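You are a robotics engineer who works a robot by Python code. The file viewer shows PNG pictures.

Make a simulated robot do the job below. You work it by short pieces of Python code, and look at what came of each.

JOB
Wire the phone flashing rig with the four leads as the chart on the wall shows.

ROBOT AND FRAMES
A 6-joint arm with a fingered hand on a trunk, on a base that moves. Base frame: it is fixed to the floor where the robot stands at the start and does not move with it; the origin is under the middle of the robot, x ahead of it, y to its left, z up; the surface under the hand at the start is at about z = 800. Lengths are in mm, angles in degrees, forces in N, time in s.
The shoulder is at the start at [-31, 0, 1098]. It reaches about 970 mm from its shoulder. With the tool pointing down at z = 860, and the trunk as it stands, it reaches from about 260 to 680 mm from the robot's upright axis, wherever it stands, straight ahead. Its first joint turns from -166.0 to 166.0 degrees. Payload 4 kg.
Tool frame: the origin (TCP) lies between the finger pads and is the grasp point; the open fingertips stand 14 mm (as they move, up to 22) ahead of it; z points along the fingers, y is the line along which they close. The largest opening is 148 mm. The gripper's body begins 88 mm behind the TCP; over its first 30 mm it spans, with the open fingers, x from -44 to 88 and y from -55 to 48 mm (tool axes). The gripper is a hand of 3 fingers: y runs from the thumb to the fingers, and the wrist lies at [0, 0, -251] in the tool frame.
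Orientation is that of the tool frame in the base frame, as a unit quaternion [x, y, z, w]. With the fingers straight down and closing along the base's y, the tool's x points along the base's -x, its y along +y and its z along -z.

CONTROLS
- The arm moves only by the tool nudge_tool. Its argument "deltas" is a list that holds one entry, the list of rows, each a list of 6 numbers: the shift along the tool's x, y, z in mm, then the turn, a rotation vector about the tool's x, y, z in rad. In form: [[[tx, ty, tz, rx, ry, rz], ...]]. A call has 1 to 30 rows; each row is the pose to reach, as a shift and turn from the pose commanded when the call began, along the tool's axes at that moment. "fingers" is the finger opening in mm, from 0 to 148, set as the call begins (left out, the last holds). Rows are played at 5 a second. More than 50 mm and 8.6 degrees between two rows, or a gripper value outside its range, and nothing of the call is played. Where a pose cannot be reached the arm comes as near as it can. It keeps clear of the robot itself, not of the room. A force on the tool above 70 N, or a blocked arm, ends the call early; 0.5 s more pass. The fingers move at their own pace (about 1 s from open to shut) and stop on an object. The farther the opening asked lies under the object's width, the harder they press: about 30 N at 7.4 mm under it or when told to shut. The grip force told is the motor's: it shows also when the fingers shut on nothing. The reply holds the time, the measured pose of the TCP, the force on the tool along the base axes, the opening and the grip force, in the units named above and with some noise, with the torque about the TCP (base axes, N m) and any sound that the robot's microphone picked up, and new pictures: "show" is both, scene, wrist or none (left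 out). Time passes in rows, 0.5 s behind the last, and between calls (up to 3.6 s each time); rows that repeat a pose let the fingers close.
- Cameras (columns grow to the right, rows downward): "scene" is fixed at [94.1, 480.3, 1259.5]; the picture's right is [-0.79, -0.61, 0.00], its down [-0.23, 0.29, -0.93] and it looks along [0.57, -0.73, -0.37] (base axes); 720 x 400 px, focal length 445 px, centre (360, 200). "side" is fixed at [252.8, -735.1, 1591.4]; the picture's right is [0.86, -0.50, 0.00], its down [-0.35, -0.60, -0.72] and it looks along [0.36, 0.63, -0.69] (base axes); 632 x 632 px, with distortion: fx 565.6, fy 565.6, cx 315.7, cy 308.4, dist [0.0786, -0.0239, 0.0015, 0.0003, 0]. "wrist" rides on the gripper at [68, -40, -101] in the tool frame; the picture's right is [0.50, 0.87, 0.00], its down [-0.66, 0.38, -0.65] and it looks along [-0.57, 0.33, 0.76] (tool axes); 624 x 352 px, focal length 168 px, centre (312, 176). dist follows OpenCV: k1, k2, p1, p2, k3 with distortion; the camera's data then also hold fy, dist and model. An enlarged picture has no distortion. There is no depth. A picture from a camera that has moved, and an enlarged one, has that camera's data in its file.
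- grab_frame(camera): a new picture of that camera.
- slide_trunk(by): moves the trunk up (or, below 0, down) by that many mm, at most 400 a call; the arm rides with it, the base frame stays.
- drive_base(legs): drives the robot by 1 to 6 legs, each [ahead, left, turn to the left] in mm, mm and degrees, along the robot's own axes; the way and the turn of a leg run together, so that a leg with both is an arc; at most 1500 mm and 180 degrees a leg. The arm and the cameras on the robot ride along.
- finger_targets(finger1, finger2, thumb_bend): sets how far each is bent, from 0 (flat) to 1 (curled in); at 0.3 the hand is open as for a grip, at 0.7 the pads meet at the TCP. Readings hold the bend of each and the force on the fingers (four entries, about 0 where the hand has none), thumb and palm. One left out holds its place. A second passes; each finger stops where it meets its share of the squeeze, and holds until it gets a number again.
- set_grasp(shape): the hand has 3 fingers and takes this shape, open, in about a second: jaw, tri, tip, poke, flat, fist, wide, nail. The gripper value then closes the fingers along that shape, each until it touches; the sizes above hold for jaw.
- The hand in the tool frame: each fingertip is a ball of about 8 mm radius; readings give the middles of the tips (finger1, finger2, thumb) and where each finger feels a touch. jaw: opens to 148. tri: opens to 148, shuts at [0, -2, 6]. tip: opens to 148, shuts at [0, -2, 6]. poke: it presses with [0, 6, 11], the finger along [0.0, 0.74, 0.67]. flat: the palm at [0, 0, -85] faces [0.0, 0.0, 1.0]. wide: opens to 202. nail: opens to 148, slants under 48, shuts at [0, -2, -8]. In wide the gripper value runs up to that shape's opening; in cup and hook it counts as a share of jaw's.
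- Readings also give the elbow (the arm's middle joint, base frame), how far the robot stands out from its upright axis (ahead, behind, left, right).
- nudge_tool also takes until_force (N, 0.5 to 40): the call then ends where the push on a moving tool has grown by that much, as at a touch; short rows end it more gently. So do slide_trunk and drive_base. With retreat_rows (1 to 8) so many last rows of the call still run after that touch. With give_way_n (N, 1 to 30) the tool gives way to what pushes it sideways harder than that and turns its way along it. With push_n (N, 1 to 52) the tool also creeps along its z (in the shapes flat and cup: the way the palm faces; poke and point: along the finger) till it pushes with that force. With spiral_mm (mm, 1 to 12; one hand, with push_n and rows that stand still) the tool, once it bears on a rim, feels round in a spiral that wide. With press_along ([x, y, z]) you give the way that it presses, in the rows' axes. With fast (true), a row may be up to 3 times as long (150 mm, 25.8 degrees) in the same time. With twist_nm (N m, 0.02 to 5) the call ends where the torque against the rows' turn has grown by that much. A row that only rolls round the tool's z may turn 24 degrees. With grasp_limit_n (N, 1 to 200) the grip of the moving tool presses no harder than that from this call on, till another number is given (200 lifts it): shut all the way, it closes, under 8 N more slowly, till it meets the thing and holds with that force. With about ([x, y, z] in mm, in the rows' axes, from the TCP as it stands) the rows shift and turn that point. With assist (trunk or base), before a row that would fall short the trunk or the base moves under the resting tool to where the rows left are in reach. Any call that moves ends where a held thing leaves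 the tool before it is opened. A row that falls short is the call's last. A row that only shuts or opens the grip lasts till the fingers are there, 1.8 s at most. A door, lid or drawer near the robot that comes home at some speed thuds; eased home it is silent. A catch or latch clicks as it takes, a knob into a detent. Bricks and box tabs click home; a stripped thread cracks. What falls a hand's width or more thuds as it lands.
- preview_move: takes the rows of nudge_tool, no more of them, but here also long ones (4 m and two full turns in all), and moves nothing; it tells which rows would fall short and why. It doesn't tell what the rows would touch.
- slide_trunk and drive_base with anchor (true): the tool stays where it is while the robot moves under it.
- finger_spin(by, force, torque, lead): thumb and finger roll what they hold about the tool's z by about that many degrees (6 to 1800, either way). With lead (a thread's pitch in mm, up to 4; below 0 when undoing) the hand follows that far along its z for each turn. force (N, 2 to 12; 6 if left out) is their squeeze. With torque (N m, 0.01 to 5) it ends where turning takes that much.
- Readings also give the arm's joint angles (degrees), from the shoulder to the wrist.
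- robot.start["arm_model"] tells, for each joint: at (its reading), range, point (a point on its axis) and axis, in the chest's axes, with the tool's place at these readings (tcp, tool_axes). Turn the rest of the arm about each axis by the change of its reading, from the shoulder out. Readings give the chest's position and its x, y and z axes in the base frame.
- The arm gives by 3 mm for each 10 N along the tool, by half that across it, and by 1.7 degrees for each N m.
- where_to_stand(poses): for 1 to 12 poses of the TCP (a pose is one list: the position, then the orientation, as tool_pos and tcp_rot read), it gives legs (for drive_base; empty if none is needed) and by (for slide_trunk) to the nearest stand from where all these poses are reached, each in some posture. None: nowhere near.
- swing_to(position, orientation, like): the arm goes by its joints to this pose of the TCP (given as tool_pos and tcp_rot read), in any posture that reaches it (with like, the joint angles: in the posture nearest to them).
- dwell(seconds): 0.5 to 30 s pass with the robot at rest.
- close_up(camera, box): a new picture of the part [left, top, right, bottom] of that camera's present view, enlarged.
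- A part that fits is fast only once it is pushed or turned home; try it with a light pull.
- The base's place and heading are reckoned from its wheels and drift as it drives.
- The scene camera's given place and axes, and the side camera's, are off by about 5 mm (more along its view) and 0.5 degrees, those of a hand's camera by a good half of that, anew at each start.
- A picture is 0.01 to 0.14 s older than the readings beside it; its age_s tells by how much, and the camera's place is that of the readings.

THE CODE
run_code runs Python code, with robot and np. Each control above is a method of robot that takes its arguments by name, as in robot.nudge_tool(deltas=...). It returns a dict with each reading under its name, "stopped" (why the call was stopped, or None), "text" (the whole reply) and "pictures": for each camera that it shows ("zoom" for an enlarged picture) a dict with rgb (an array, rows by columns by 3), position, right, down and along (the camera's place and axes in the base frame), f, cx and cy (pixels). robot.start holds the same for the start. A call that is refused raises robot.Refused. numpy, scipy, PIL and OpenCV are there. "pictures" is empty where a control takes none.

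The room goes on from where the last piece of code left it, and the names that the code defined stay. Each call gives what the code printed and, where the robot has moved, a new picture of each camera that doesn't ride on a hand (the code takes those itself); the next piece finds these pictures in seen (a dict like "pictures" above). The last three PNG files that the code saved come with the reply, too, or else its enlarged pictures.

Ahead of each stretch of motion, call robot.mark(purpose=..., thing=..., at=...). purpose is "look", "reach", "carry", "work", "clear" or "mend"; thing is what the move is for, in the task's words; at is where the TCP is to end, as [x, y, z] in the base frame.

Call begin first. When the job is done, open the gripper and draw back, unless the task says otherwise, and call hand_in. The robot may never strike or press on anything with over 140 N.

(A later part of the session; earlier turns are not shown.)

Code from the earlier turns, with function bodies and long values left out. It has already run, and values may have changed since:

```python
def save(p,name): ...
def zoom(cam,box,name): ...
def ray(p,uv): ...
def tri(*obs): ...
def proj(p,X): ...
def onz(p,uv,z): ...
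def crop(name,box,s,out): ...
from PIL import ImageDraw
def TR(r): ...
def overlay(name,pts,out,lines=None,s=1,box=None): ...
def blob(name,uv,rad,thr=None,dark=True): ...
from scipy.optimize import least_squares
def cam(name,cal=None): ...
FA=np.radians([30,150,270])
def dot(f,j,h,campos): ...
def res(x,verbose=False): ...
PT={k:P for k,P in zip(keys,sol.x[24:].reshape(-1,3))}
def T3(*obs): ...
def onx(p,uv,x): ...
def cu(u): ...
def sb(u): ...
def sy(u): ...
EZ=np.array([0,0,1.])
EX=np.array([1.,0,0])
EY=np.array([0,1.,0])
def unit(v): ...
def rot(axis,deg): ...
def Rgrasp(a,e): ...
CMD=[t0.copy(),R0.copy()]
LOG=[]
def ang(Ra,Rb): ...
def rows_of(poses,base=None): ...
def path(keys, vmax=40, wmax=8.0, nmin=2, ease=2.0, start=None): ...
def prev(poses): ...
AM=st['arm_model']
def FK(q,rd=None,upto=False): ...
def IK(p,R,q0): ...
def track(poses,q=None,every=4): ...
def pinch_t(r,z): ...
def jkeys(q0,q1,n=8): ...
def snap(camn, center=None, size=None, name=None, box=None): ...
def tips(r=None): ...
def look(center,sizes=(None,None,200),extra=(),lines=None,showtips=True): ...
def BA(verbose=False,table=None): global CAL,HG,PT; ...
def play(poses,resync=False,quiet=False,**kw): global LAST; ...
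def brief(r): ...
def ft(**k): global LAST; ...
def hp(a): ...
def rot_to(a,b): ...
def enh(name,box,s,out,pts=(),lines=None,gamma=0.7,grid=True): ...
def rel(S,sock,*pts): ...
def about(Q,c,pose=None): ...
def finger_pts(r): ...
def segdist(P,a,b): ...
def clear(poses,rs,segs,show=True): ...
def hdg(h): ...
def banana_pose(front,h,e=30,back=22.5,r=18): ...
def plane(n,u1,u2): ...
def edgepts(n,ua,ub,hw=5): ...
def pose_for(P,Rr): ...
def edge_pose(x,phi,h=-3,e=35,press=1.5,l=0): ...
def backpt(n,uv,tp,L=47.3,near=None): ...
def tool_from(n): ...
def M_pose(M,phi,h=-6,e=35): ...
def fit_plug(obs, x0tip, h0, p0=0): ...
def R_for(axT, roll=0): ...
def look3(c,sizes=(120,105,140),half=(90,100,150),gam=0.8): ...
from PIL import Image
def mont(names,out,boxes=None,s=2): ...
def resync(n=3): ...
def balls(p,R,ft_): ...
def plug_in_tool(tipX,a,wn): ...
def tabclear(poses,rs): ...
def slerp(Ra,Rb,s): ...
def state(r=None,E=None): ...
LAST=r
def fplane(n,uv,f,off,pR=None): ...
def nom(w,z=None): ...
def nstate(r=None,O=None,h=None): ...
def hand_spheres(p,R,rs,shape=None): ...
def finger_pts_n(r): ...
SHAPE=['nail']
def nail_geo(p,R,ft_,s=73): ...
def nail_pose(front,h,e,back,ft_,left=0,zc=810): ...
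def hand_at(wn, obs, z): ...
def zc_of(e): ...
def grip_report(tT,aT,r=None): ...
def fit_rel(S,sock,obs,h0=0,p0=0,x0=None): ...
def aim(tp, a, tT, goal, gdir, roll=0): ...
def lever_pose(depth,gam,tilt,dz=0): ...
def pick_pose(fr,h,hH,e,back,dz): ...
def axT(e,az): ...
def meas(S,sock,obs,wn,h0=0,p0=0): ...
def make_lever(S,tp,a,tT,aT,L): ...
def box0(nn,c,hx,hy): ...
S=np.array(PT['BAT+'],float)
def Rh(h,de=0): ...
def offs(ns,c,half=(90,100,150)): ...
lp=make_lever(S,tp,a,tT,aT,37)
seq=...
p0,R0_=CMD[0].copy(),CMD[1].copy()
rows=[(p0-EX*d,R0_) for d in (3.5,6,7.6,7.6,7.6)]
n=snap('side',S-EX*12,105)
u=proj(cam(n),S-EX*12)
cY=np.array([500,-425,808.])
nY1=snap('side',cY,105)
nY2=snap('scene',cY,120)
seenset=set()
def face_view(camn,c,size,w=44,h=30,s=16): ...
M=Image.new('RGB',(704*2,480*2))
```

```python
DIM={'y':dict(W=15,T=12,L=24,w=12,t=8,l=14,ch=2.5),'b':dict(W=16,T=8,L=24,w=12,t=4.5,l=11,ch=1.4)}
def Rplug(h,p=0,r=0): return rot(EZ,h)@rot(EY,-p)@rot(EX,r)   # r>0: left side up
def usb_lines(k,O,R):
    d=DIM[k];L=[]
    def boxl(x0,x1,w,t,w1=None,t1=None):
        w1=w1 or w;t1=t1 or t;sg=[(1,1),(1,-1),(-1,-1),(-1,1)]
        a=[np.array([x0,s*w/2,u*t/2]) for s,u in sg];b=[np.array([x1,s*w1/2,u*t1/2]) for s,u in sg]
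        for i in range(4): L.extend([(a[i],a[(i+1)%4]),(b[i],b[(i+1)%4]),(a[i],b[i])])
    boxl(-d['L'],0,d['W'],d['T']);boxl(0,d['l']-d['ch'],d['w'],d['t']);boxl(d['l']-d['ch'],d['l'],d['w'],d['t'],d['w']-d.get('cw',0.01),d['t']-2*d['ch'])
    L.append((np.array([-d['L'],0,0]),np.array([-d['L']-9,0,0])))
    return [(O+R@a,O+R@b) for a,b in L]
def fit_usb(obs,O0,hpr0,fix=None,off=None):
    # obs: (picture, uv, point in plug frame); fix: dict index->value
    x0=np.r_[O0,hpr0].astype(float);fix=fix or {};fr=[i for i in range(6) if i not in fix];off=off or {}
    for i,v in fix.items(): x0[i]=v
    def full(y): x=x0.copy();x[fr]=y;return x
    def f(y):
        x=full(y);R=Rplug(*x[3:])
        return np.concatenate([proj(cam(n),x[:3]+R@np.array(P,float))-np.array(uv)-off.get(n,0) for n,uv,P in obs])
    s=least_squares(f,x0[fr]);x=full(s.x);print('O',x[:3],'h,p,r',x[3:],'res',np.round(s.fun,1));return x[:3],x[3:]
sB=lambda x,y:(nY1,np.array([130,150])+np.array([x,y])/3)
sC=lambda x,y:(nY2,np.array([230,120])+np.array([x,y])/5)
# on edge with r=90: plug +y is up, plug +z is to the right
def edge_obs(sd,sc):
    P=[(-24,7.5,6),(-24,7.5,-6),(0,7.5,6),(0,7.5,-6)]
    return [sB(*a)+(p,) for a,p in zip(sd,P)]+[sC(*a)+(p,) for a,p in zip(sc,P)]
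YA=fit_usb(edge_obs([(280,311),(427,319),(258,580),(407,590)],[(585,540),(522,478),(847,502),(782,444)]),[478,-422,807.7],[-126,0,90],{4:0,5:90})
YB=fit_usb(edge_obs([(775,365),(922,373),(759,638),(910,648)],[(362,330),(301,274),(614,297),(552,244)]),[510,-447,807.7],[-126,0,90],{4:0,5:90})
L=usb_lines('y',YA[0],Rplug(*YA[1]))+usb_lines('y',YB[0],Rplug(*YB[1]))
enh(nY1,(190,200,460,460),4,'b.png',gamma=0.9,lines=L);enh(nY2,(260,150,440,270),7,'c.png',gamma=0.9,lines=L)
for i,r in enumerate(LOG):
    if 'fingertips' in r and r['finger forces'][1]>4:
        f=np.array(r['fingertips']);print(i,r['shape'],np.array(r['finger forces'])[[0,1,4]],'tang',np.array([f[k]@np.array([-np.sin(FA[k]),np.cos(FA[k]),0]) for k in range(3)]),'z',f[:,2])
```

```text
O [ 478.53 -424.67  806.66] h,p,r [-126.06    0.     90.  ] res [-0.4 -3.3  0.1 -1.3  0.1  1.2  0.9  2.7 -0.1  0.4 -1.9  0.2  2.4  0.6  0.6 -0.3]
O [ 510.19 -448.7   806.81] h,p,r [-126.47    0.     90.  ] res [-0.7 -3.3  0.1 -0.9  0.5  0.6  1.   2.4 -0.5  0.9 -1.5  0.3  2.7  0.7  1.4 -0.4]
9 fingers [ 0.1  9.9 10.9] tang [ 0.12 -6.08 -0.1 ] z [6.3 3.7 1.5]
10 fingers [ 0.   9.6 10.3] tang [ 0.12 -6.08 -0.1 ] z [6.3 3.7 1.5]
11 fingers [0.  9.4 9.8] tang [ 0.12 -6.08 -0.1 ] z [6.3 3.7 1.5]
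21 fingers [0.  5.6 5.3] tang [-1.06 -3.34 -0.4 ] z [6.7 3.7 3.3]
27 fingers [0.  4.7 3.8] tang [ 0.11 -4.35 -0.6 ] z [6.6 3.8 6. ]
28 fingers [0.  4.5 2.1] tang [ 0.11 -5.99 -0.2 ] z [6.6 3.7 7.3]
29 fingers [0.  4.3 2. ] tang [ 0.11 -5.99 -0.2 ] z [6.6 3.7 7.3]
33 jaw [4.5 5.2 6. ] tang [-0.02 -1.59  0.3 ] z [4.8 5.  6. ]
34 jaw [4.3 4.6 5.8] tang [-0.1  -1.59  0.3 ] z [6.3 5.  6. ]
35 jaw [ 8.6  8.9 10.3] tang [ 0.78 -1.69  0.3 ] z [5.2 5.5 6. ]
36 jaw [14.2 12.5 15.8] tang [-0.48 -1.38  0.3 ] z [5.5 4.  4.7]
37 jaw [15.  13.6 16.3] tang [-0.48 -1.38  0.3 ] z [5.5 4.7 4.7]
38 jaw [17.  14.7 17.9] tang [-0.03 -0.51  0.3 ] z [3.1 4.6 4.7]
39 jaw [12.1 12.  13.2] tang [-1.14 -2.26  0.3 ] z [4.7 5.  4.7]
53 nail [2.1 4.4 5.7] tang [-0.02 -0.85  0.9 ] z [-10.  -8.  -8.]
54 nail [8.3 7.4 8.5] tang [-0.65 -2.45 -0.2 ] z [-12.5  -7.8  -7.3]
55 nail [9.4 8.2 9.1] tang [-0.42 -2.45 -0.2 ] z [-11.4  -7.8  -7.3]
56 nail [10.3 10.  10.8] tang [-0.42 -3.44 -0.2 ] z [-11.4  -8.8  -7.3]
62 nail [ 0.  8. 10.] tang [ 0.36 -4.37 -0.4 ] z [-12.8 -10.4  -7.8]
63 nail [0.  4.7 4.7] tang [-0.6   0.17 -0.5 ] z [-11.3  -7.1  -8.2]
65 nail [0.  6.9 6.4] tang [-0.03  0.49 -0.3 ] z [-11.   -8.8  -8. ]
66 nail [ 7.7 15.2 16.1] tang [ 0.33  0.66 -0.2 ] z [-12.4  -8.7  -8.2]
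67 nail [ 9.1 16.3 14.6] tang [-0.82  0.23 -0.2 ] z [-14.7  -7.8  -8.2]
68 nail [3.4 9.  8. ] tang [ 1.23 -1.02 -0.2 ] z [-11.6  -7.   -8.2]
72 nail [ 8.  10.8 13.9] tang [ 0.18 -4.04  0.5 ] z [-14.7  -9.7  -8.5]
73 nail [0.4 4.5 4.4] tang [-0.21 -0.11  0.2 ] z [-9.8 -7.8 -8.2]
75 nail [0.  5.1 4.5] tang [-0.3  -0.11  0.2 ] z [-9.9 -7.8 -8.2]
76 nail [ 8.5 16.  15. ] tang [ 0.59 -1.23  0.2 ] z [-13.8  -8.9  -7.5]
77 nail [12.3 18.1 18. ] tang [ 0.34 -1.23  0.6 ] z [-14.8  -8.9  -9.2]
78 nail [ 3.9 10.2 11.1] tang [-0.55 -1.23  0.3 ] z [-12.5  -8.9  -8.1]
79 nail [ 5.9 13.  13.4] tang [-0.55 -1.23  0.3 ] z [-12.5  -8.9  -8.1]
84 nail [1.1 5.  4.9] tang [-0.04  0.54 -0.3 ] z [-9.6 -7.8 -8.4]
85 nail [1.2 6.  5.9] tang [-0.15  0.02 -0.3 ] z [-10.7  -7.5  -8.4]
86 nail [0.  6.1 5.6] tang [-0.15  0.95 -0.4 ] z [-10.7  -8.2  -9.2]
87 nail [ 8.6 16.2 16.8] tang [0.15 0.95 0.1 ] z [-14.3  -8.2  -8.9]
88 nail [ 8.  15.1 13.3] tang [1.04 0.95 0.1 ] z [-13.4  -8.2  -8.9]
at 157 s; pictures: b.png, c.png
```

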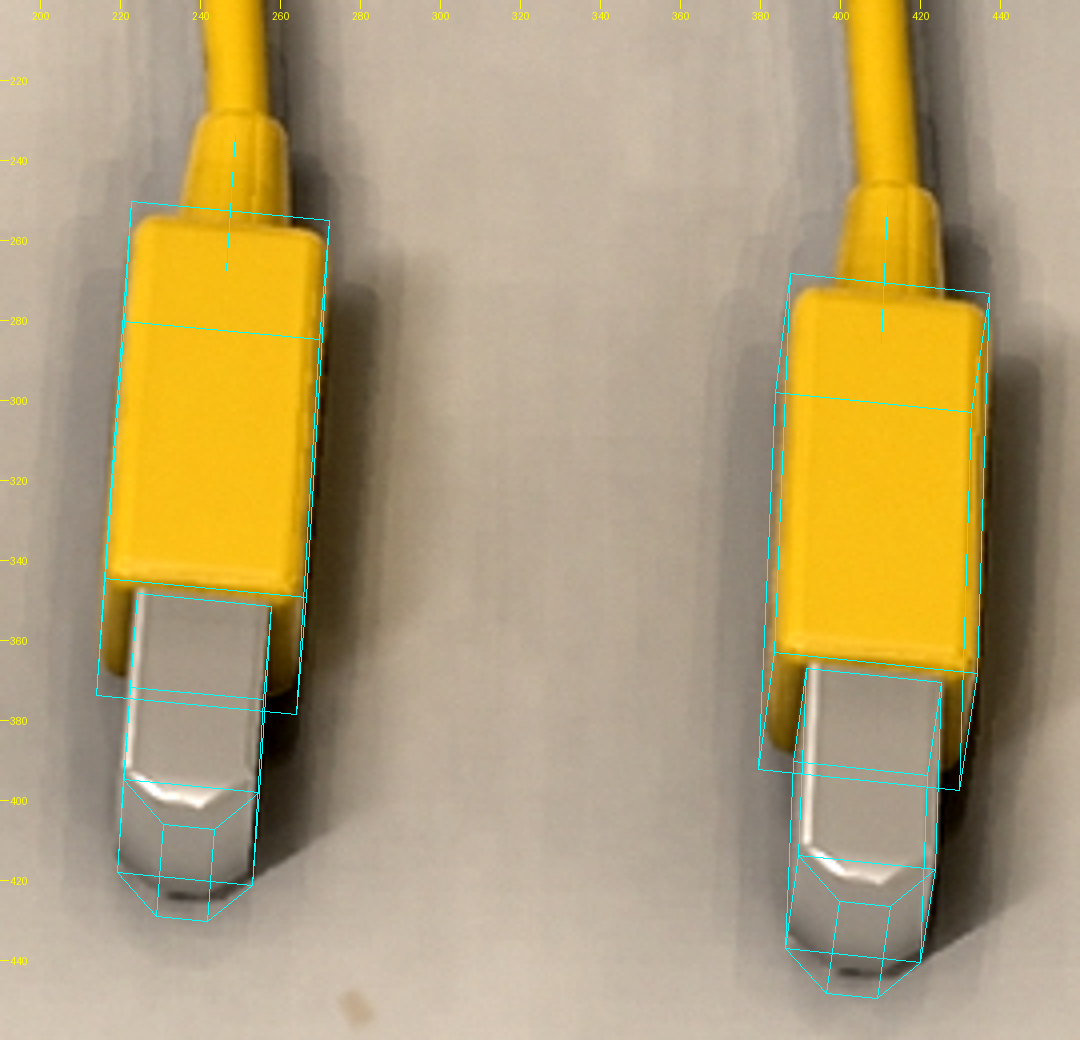

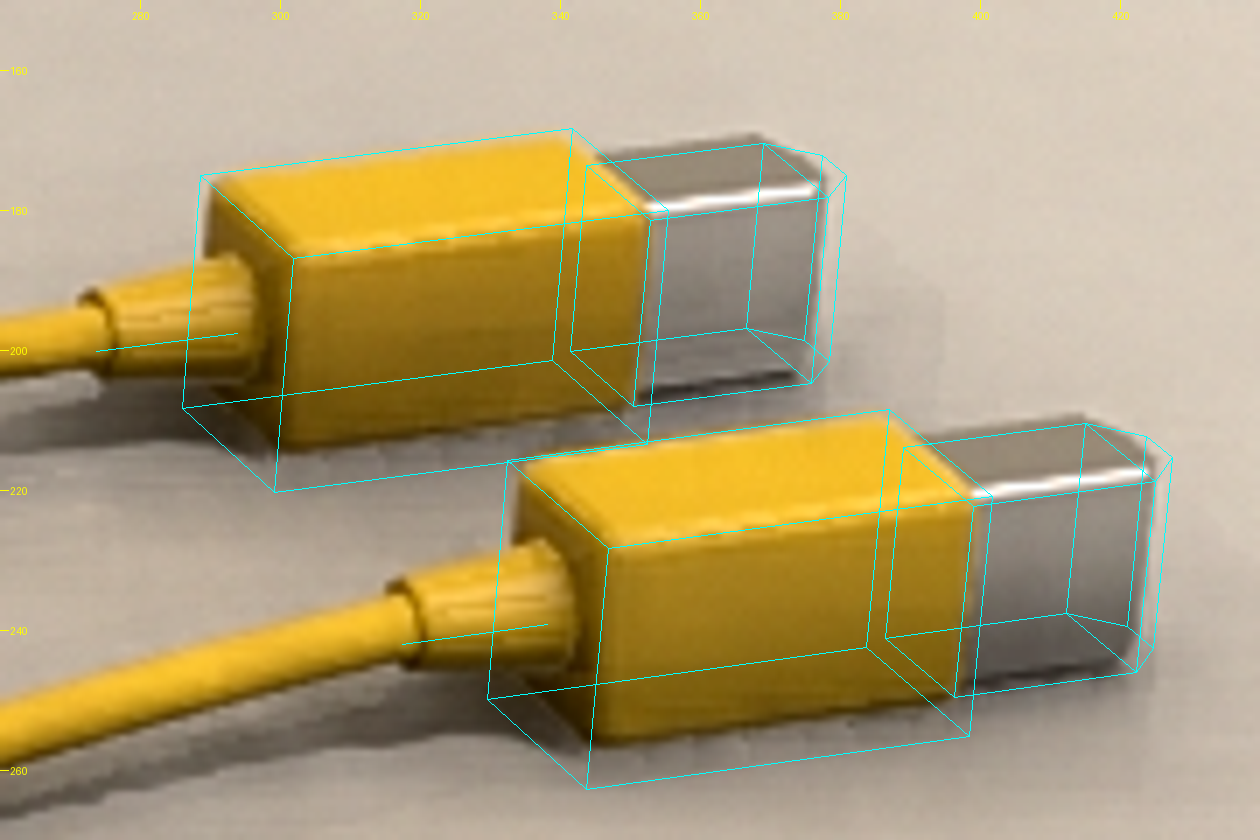

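```python
DIM['y'].update(W=14,l=13,ch=1.8,L=23.6)
c0,Rc=CMD[0].copy(),CMD[1].copy()
k1=(c0+np.array([-14,0,2]),Rc)
k2=(c0+np.array([-50,-3,25]),Rc)
k3=(np.array([500,-130,905.]),Rgrasp(hdg(-35),42))
rowsA=path([k1],vmax=8,ease=1);rowsB=path([k2,k3],vmax=40,start=k1)
track(rowsB,every=2)
robot.mark(purpose='clear',thing='red lead plug in cradle BAT+',at=k3[0].tolist())
r=play([(c0+EX*0.8,Rc),(c0+EX*0.8,Rc)]+rowsA+rowsB,fingers=16)
print(r['robot x, y, heading'],r['stands out'])
```

```text
0 [624.9  -94.49 853.72] [ 12.37  43.17   0.   112.5  -17.34 -45.82  67.58] 0.0
2 [ 574.18 -100.68  881.14] [ 11.57  35.19   0.   123.35  -8.63 -45.8   65.14] 0.0
4 [ 529.41 -112.67  898.29] [  7.05  27.94   0.   129.53  14.9  -39.49  58.21] 0.0
6 [ 502.55 -127.53  904.89] [  3.96  24.58   0.   129.54  39.6  -34.14  46.51] 0.0
7 [ 500. -130.  905.] [  3.64  24.41   0.   129.11  43.5  -33.57  44.3 ] 0.0
t 160.4 stopped None pos [ 497.2 -129.6  906.1] err [-2.8  0.4  1.1] angerr 0.47 F [0.2, 0.3, -0.4] T [0.0, 0.01, 0.0] w 16.9 ff 0.1 [0.0, 0.0, 0.0, 0.1, 0.0, 0.0] bend [0.71, 0.71, 0.58] tips [[13.4, 8.0, -7.9], [-14.3, 8.4, -8.6], [-0.1, -17.5, -8.7]] q [3.4, 24.0, 0.0, 129.2, 44.3, -33.1, 43.4]
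[1.5, 1.9, -0.0] [524.0, 293.0, 357.0, 260.0]
at 160 s; pictures: scene, side
```

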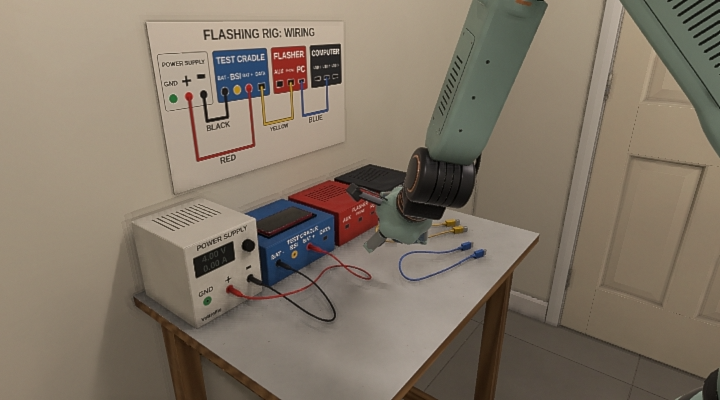

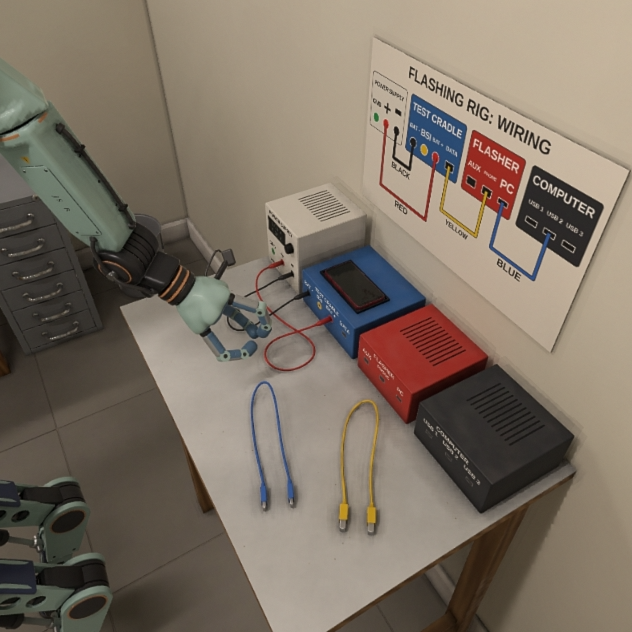

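```python
for b in ([0,-230],[50,-230],[40,-200]):
    print('base',b);sh=np.r_[b,0]
    q=np.array(LAST['joint angles'])
    for nm,p,h,e,q0 in [('rollB',[535,-440,830],-126,45,[10,50,0,60,130,-60,0]),('pickB',[533,-445,810],-126,42,[10,50,0,60,130,-60,0]),('pickA',[478,-405,810],-126,42,[10,50,0,60,130,-60,0]),
                     ('bluA',[385,-335,810],-114,44,[10,40,0,90,140,-60,0]),('bluB',[440,-360,810],-114,44,[10,40,0,90,140,-60,0]),
                     ('DATA',[635,-141,845],0,42,[10,40,0,110,-20,-30,60]),('DATA',[648,-141,845],0,30,[10,40,0,110,-20,-30,60]),('PHONE',[635,-262,845],0,42,[0,40,0,110,0,-30,60]),('PC',[635,-310,845],0,42,[0,40,0,110,0,-30,60]),('USB2',[635,-433,845],0,42,[-20,40,0,110,-20,-30,60])]:
        q,err=IK(np.array(p)-sh,Rgrasp(hdg(h),e),np.array(q0,float));print(' ',nm,q,'%.1f'%err)
print(AM['range'])
```

```text
base [0, -230]
  rollB [  5.69  63.43   0.    53.09 142.86 -82.96  14.47] 0.0
  pickB [  5.43  67.55   0.    49.5  140.78 -84.8   15.21] 0.0
  pickA [  2.27  57.99   0.    71.45 140.92 -76.85  25.21] 0.0
  bluA [ -6.75  44.92   0.   103.83 133.54 -60.56  38.46] 0.0
  bluB [ -3.52  49.19   0.    91.88 134.44 -64.57  30.78] 0.0
  DATA [-10.31  40.83   0.   106.17  20.88 -24.88  46.59] 0.0
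  DATA [-10.55  45.36   0.   107.86  14.59 -42.68  53.  ] 0.0
  PHONE [  3.84  40.17   0.   107.65  -7.67 -24.82  64.86] 0.0
  PC [  9.42  40.7    0.   106.46 -19.02 -24.87  72.18] 0.0
  USB2 [ 22.74  44.14   0.    98.8  -48.46 -25.62  92.59] 0.0
base [50, -230]
  rollB [  6.13  55.28   0.    71.51 141.43 -74.61  20.59] 0.0
  pickB [  5.85  59.09   0.    68.92 139.42 -76.15  22.06] 0.0
  pickA [  2.46  52.25   0.    85.62 139.22 -70.28  30.74] 0.0
  bluA [ -7.48  41.69   0.   114.05 130.85 -56.11  44.81] 0.0
  bluB [ -3.87  45.07   0.   103.27 131.85 -59.74  36.93] 0.0
  DATA [-11.45  37.4    0.   116.23  18.66 -31.32  50.22] 0.0
  DATA [-11.74  42.69   0.   117.57  14.43 -49.62  54.82] 0.0
  PHONE [  4.28  36.75   0.   117.76  -6.86 -31.49  63.51] 0.0
  PC [ 10.47  37.27   0.   116.53 -17.   -31.35  68.86] 0.0
  USB2 [ 25.02  40.6    0.   108.74 -43.43 -31.    84.75] 0.0
base [40, -200]
  rollB [  8.7   57.3    0.    66.97 140.8  -75.25  17.27] 0.0
  pickB [  8.4   61.12   0.    64.26 138.68 -76.8   18.71] 0.0
  pickA [  5.33  53.53   0.    82.44 138.1  -70.42  27.84] 0.0
  bluA [ -3.62  42.04   0.   112.67 128.59 -55.53  42.6 ] 0.0
  bluB [ -0.46  45.72   0.   101.34 130.24 -59.21  34.42] 0.0
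  DATA [ -7.45  37.61   0.   115.27  12.51 -30.11  53.22] 0.0
  DATA [ -7.64  42.8    0.   116.68   9.52 -48.57  56.43] 0.0
  PHONE [  7.99  37.65   0.   115.16 -13.41 -30.1   67.26] 0.0
  PC [ 13.92  38.45   0.   113.29 -23.78 -29.97  73.17] 0.0
  USB2 [ 27.63  42.52   0.   103.95 -50.82 -30.06  90.75] 0.0
[[-164.0, 164.0], [-84.0, 118.0], [0.0, 0.0], [2.0, 147.0], [-164.0, 164.0], [-115.0, 115.0], [-172.0, 172.0]]
at 160 s; pictures: none, as the robot has not moved
```

```python
b0=np.array(LAST['robot x, y, heading'],float)
robot.mark(purpose='reach',thing='yellow lead plug',at=(CMD[0]+np.array([50,-230,0])).tolist())
r=robot.drive_base(legs=[[50,-230,0]]);LAST=r;LOG.append(r);print(r['text'])
b1=np.array(r['robot x, y, heading'],float)
Q=rot(EZ,b1[2]-b0[2]);CMD[0]=Q@(CMD[0]-np.r_[b0[:2],0])+np.r_[b1[:2],0];CMD[1]=Q@CMD[1]
print(CMD[0],TR(r)[0],ang(CMD[1],TR(r)[1]))
w=snap('wrist')
pts=[np.array(PT[k],float) for k in ('DATA','PHONE','PC','USB2')]
overlay(cam(w),pts+[YA[0],YB[0]],'a.png',s=2)
```

```text
time: 163.2
tool_pos: [546.6, -361.3, 905.5]
tcp_rot: [0.914, -0.039, 0.34, 0.219]
ft_force: [-0.1, -0.5, 0.3]
wrist_torque: [0.05, 0.01, 0.01]
gripper_width: 16.9
finger_force: 0.1
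shape: nail
bend: [0.71, 0.71, 0.58]
finger forces: [0.1, 0.1, 0.0, 0.0, 0.1, 0.0]
fingertips: [[13.4, 8.0, -7.9], [-14.3, 8.4, -8.6], [-0.1, -17.5, -8.7]]
joint angles: [3.4, 24.1, 0.0, 129.1, 44.4, -33.1, 43.3]
elbow: [252.2, -243.5, 1389.6]
trunk travel left (down, up): [-250.0, 67.0]
robot x, y, heading: [52.6, -230.1, 0.0]
stands out: [524.0, 293.0, 358.0, 260.0]
chest position: [-12.1, -231.5, 1102.6]
chest axes: [[0.9881, -0.0038, -0.1541], [0.0038, 1.0, -0.0003], [0.1541, -0.0003, 0.9881]]
[ 551.1 -362.   905. ] [ 546.6 -361.3  905.5] 0.394560398706241
at 163 s; pictures: scene, side, a.png
```

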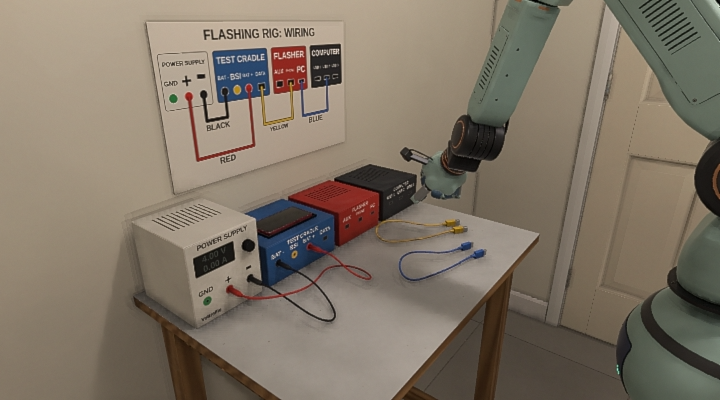

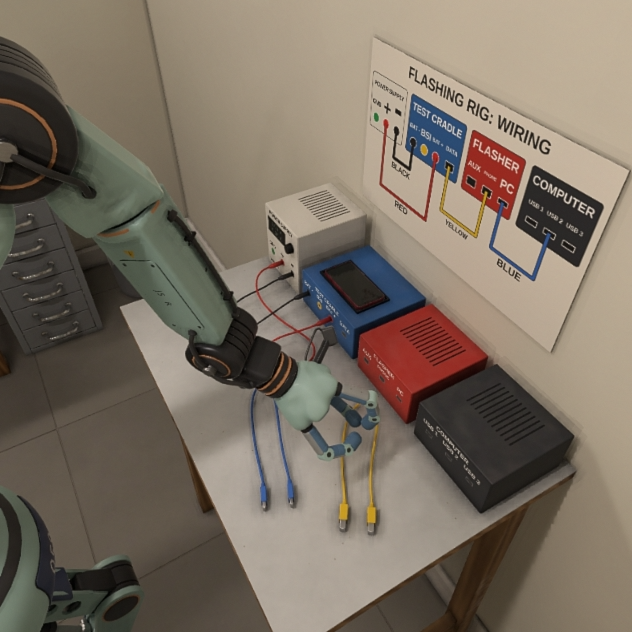

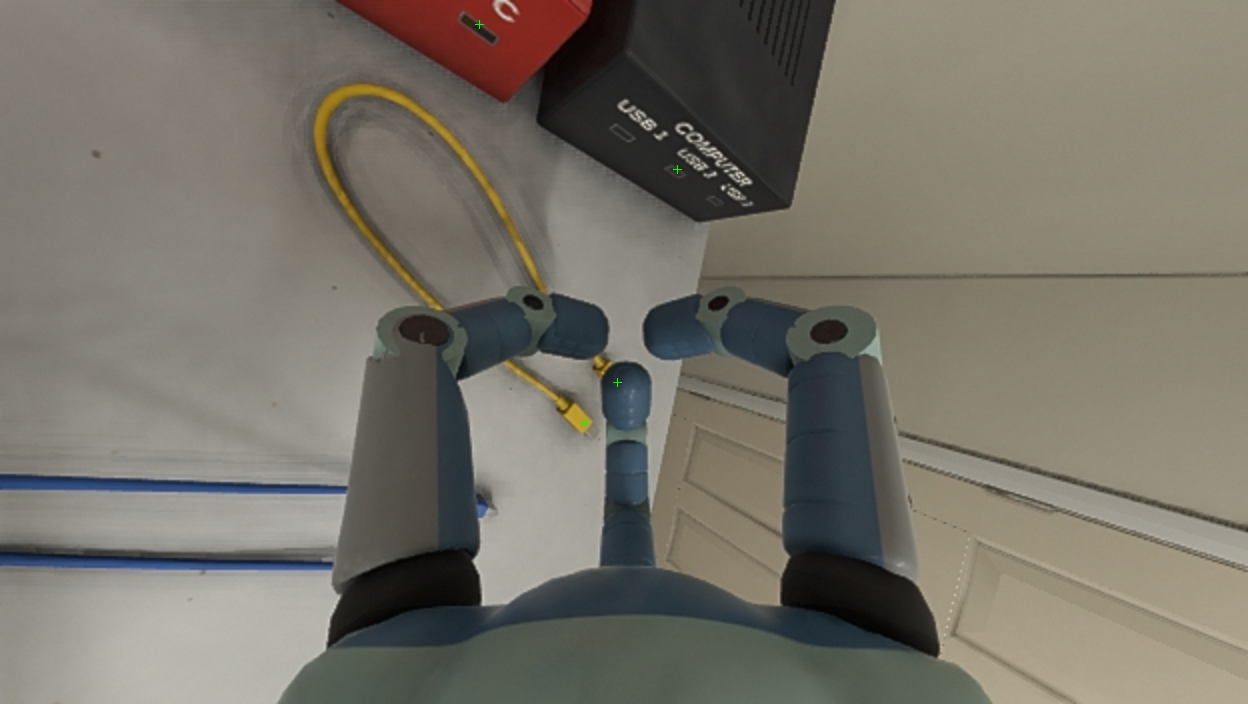

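```python
CMD[0]=np.array([550.2,-361.9,904.8])
YA[0][2]=YB[0][2]=807.2
def jaw_tips(w): return nom(w,6.)
def ball_pose(f,P,h,e,w):
    R=Rgrasp(hdg(h),e);b=balls(np.zeros(3),R,jaw_tips(w))[f];return np.array(P,float)-b,R
hY=-126.3;aY=hdg(hY);lY=hdg(hY+90)
PB=YB[0]-aY*13+lY*1.5;PB[2]=800.2+14+8
pH,RH=ball_pose(2,PB+EZ*10,hY,48,8)
keys=[(np.array([535,-405,880.]),Rgrasp(hdg(-85),46)),(pH+EZ*14,rot(EZ,6)@RH),(pH,RH)]
rows=path(keys,vmax=36,wmax=8.2)
track(rows,every=2)
robot.mark(purpose='reach',thing='yellow lead plug (to roll it flat)',at=pH.tolist())
r=robot.set_grasp(shape='jaw');LAST=r;LOG.append(r);SHAPE[0]='jaw'
r=play(rows,fingers=8)
ns=look3(YB[0]-aY*8+EZ*6)
```

```text
0 [ 550.11 -363.58  904.12] [  2.85  24.85   0.   127.94  47.57 -33.48  42.24] 0.0
2 [ 548.05 -375.25  898.65] [  0.33  27.21   0.   122.53  70.75 -35.77  32.36] 0.0
4 [ 543.27 -388.39  891.15] [ -0.91  30.65   0.   115.1   92.98 -40.76  23.75] 0.0
6 [ 536.95 -401.31  882.61] [ -0.58  34.72   0.   106.62 110.5  -47.52  18.49] 0.0
8 [ 526.57 -415.87  873.96] [  1.19  38.79   0.    98.54 123.32 -54.76  17.37] 0.0
10 [ 511.65 -430.54  863.69] [  3.97  42.74   0.    91.25 133.45 -61.64  18.86] 0.0
12 [ 507.85 -433.95  844.98] [  5.98  48.31   0.    82.37 141.67 -68.51  21.59] 0.0
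13 [ 507.85 -433.95  839.89] [  6.24  49.46   0.    80.85 142.72 -69.46  22.22] 0.0
t 167.5 stopped None pos [ 505.3 -434.1  841.7] err [-2.55 -0.15  1.81] angerr 0.49 F [0.3, -0.2, -0.2] T [-0.01, -0.02, 0.01] w 9.1 ff 0.0 [0.1, 0.1, 0.0, 0.0, 0.1, 0.0] bend [0.68, 0.68, 0.68] tips [[11.3, 6.3, 5.6], [-10.3, 5.5, 4.8], [-0.3, -12.0, 6.1]] q [6.3, 49.1, 0.0, 81.6, 142.7, -69.6, 22.4]
['scene262', 'side263', 'wrist264'] [ 501.91 -434.09  840.64]
at 167 s; pictures: scene, side, a.png, b.png, c.png
```

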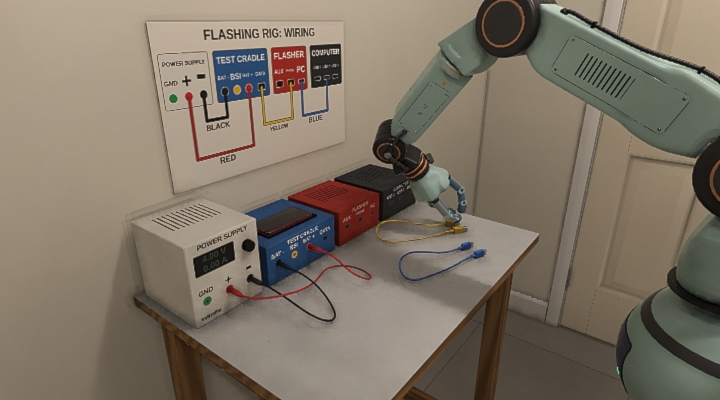

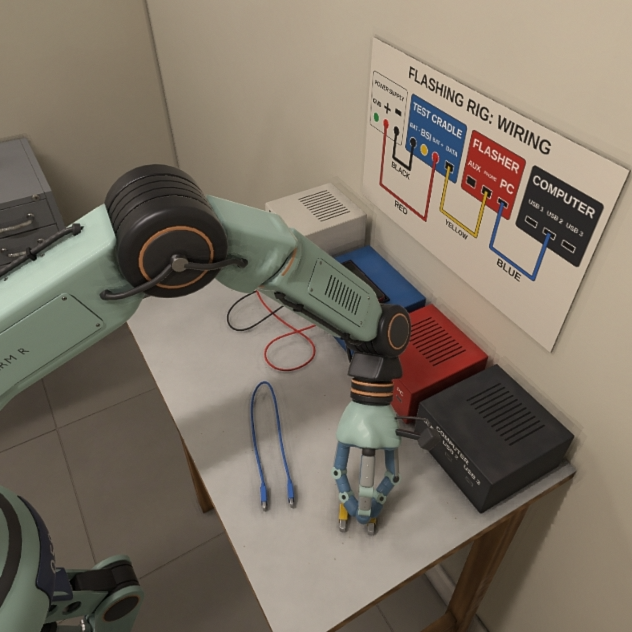

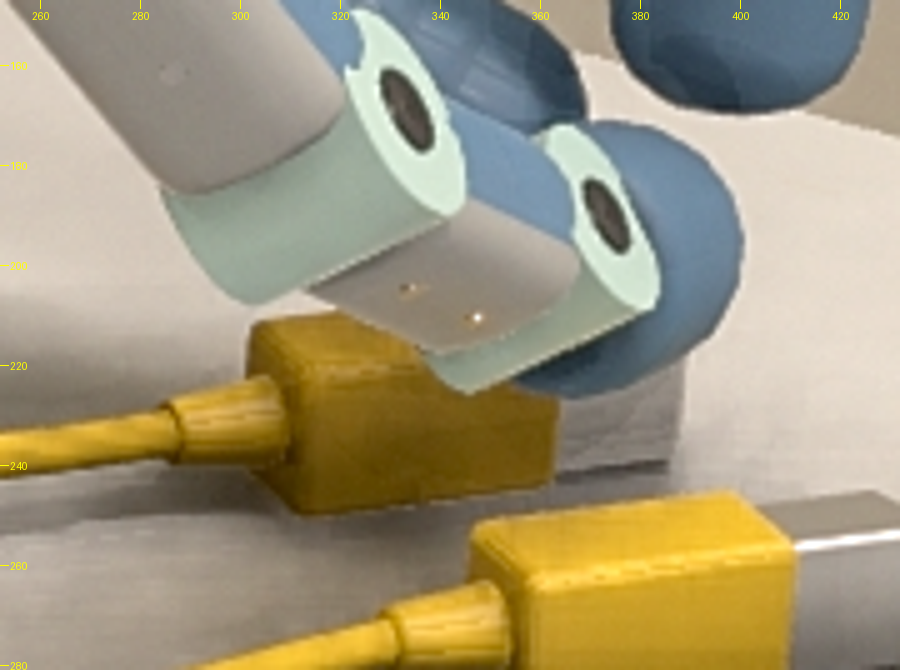

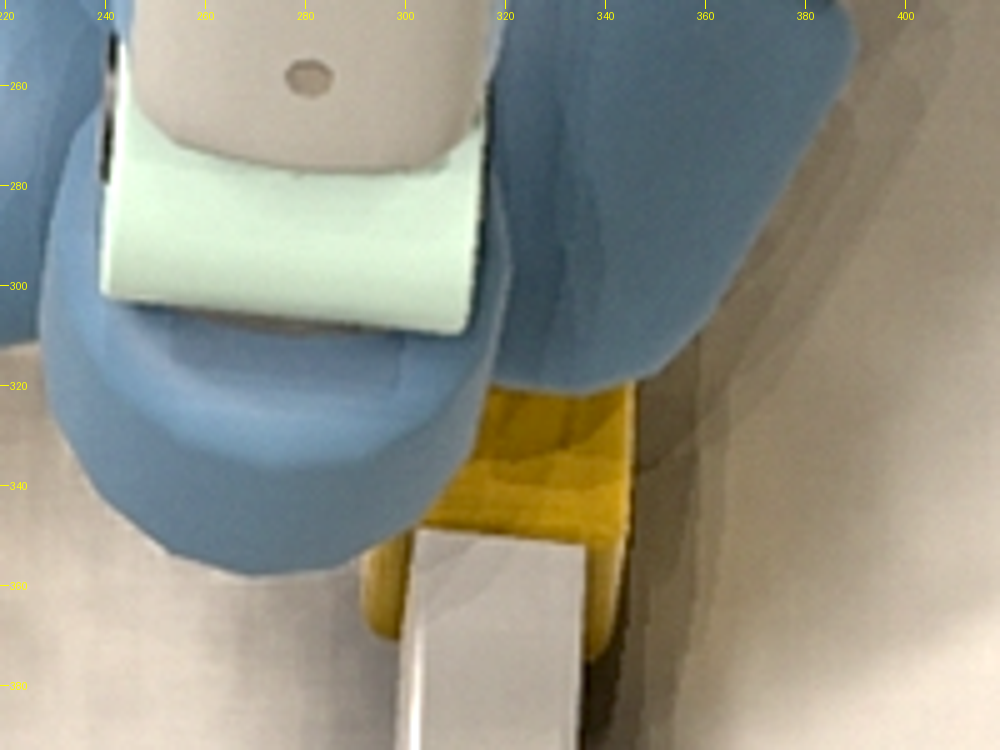

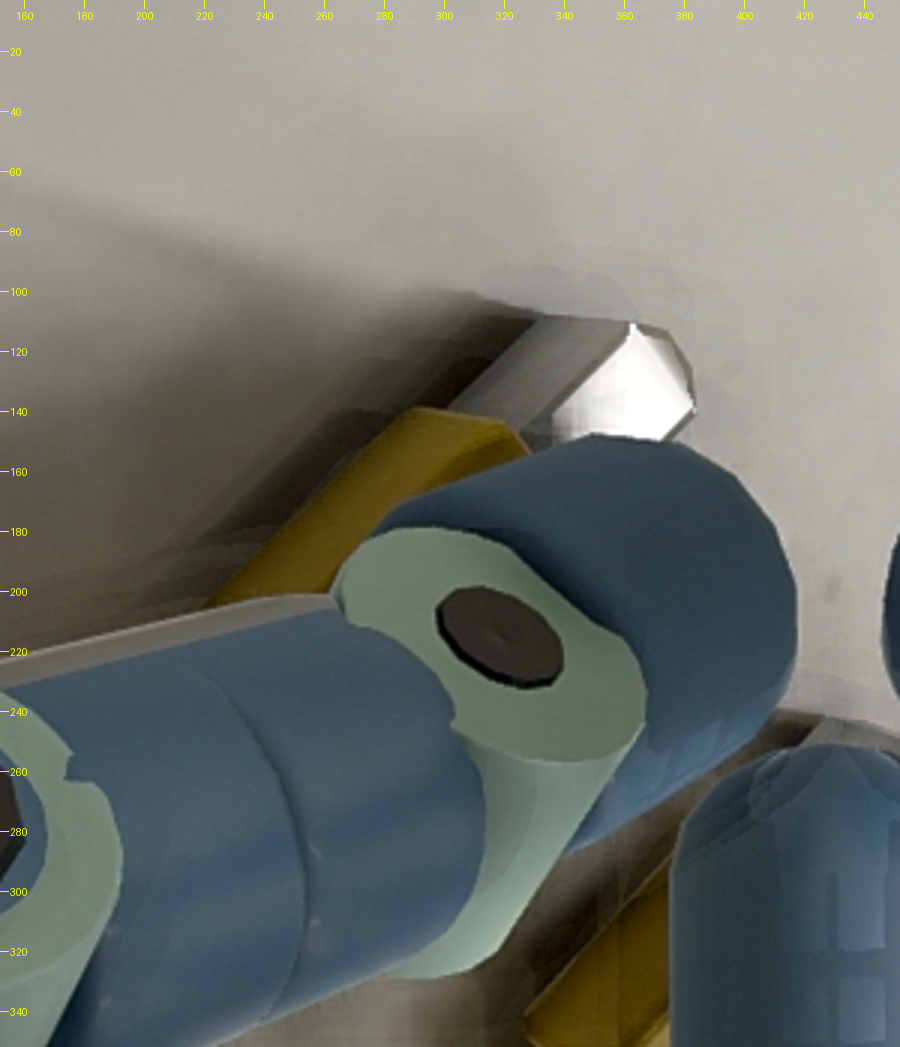

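```python
c=YB[0]-aY*8+EZ*6
A_,B_,C_=offs(ns,c)
RB=Rplug(*YB[1]);W=lambda P:YB[0]+RB@np.array(P,float)
obsw=[(C_(632,322)[1],W((11.2,6,-4))),(C_(695,410)[1],W((11.2,6,4))),(C_(538,316)[1],W((11.2,-6,-4)))]
for z in (840,841.5): print(hand_at(ns[2],obsw,z)-CMD[0])
g=balls(CMD[0],CMD[1],LAST['fingertips'])
pts=[np.r_[x,8] for x in g]
sc=snap('scene',c+EZ*20,120);sd=snap('side',c+EZ*20,105)
overlay(cam(sc),pts,'a.png',s=3,box=(200,60,520,320),lines=usb_lines('y',YB[0],RB));overlay(cam(sd),pts,'b.png',s=3,box=(130,200,470,480),lines=usb_lines('y',YB[0],RB))
print([ (x-YB[0])@np.array([aY,lY,EZ]).T for x in g])
```

```text
[[-4.83 -1.94  0.11]
 [-5.17 -1.54  0.11]
 [-5.   -2.15  0.11]]
[[-3.93 -1.79  1.61]
 [-4.2  -1.45  1.61]
 [-4.18 -2.02  1.61]]
[array([  3.02, -10.43,  39.98]), array([-13.93, -22.27,  25.77]), array([-13.13,   1.35,  24.75])]
at 167 s; pictures: a.png, b.png
```

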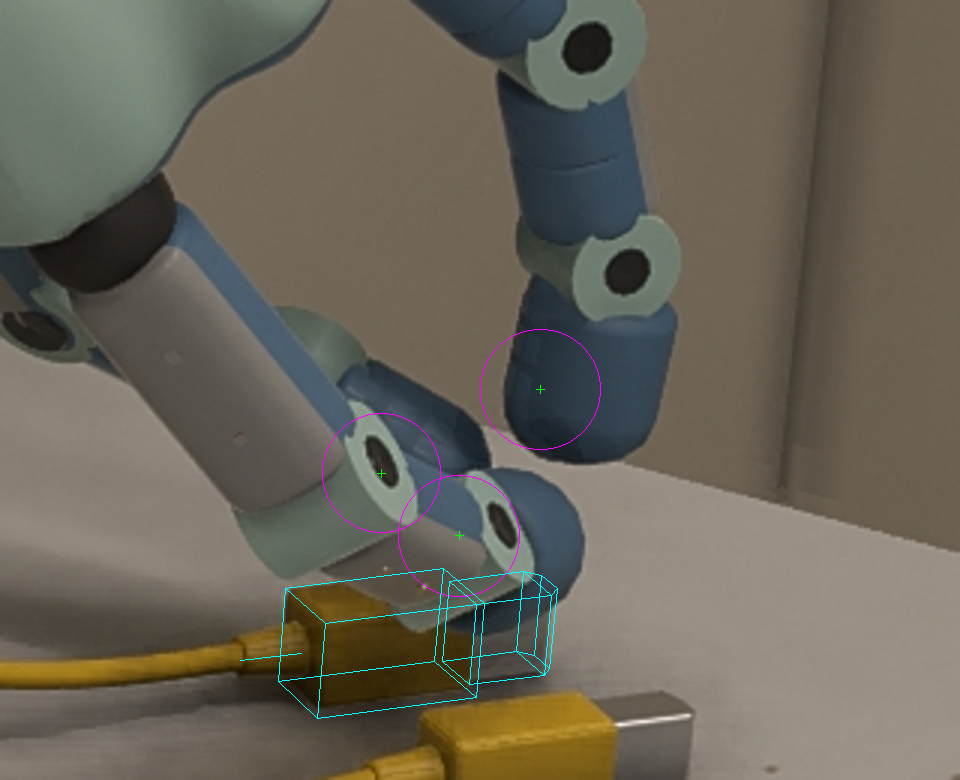

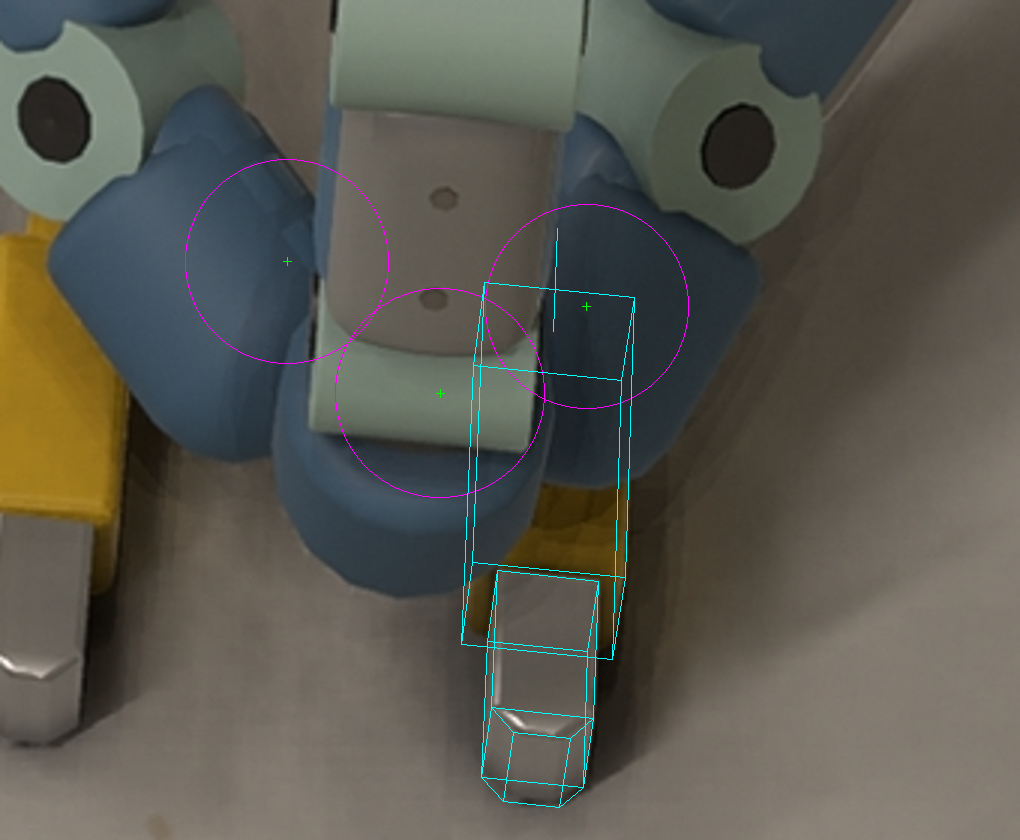

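```python
CMD[0]=CMD[0]+np.array([-4.6,-2.1,0.8])
PB=YB[0]-aY*12+lY*2.0;PB[2]=800.2+14+8
p1,R1=ball_pose(2,PB,hY,48,8)
rows=[((CMD[0]+p1+EZ*4)/2,R1),(p1+EZ*3,R1),(p1+EZ*0.8,R1),(p1-EZ*0.8,R1),(p1-EZ*1.8,R1)]
robot.mark(purpose='work',thing='roll the yellow plug onto its flat side',at=(p1+lY*17).tolist())
r=play(rows,until_force=3.5)
t,R=TR(r)
print([None if c is None else (CMD[0]+CMD[1]@np.array(c)-YB[0])@np.array([aY,lY,EZ]).T for c in r.get('touch',[])])
ns=look3(YB[0]-aY*8+EZ*6)
```

```text
t 169.1 stopped stopped in row 5: the force on the tool changed by as much as was asked; the commanded pose now lies on the row's line, as far along as the tool got pos [ 508.2 -432.8  831.8] err [0.54 2.25 0.  ] angerr 0.51 F [-1.4, 0.4, 1.5] T [-0.01, 0.01, 0.01] w 9.4 ff 0.1 [0.0, 0.0, 0.0, 0.1, 2.0, 0.0] bend [0.68, 0.68, 0.68] tips [[11.3, 6.3, 5.6], [-10.3, 5.5, 4.8], [0.4, -10.6, 5.7]] q [6.2, 50.8, 0.0, 79.9, 142.7, -69.7, 22.4]
  extra {'touch': [None, None, [-5.0, -12.6, 14.7]]}
[None, None, array([-7.57, -1.71,  6.56])]
['scene267', 'side268', 'wrist269'] [ 507.34 -435.09  831.14]
at 169 s; pictures: scene, side, a.png, b.png, c.png
```

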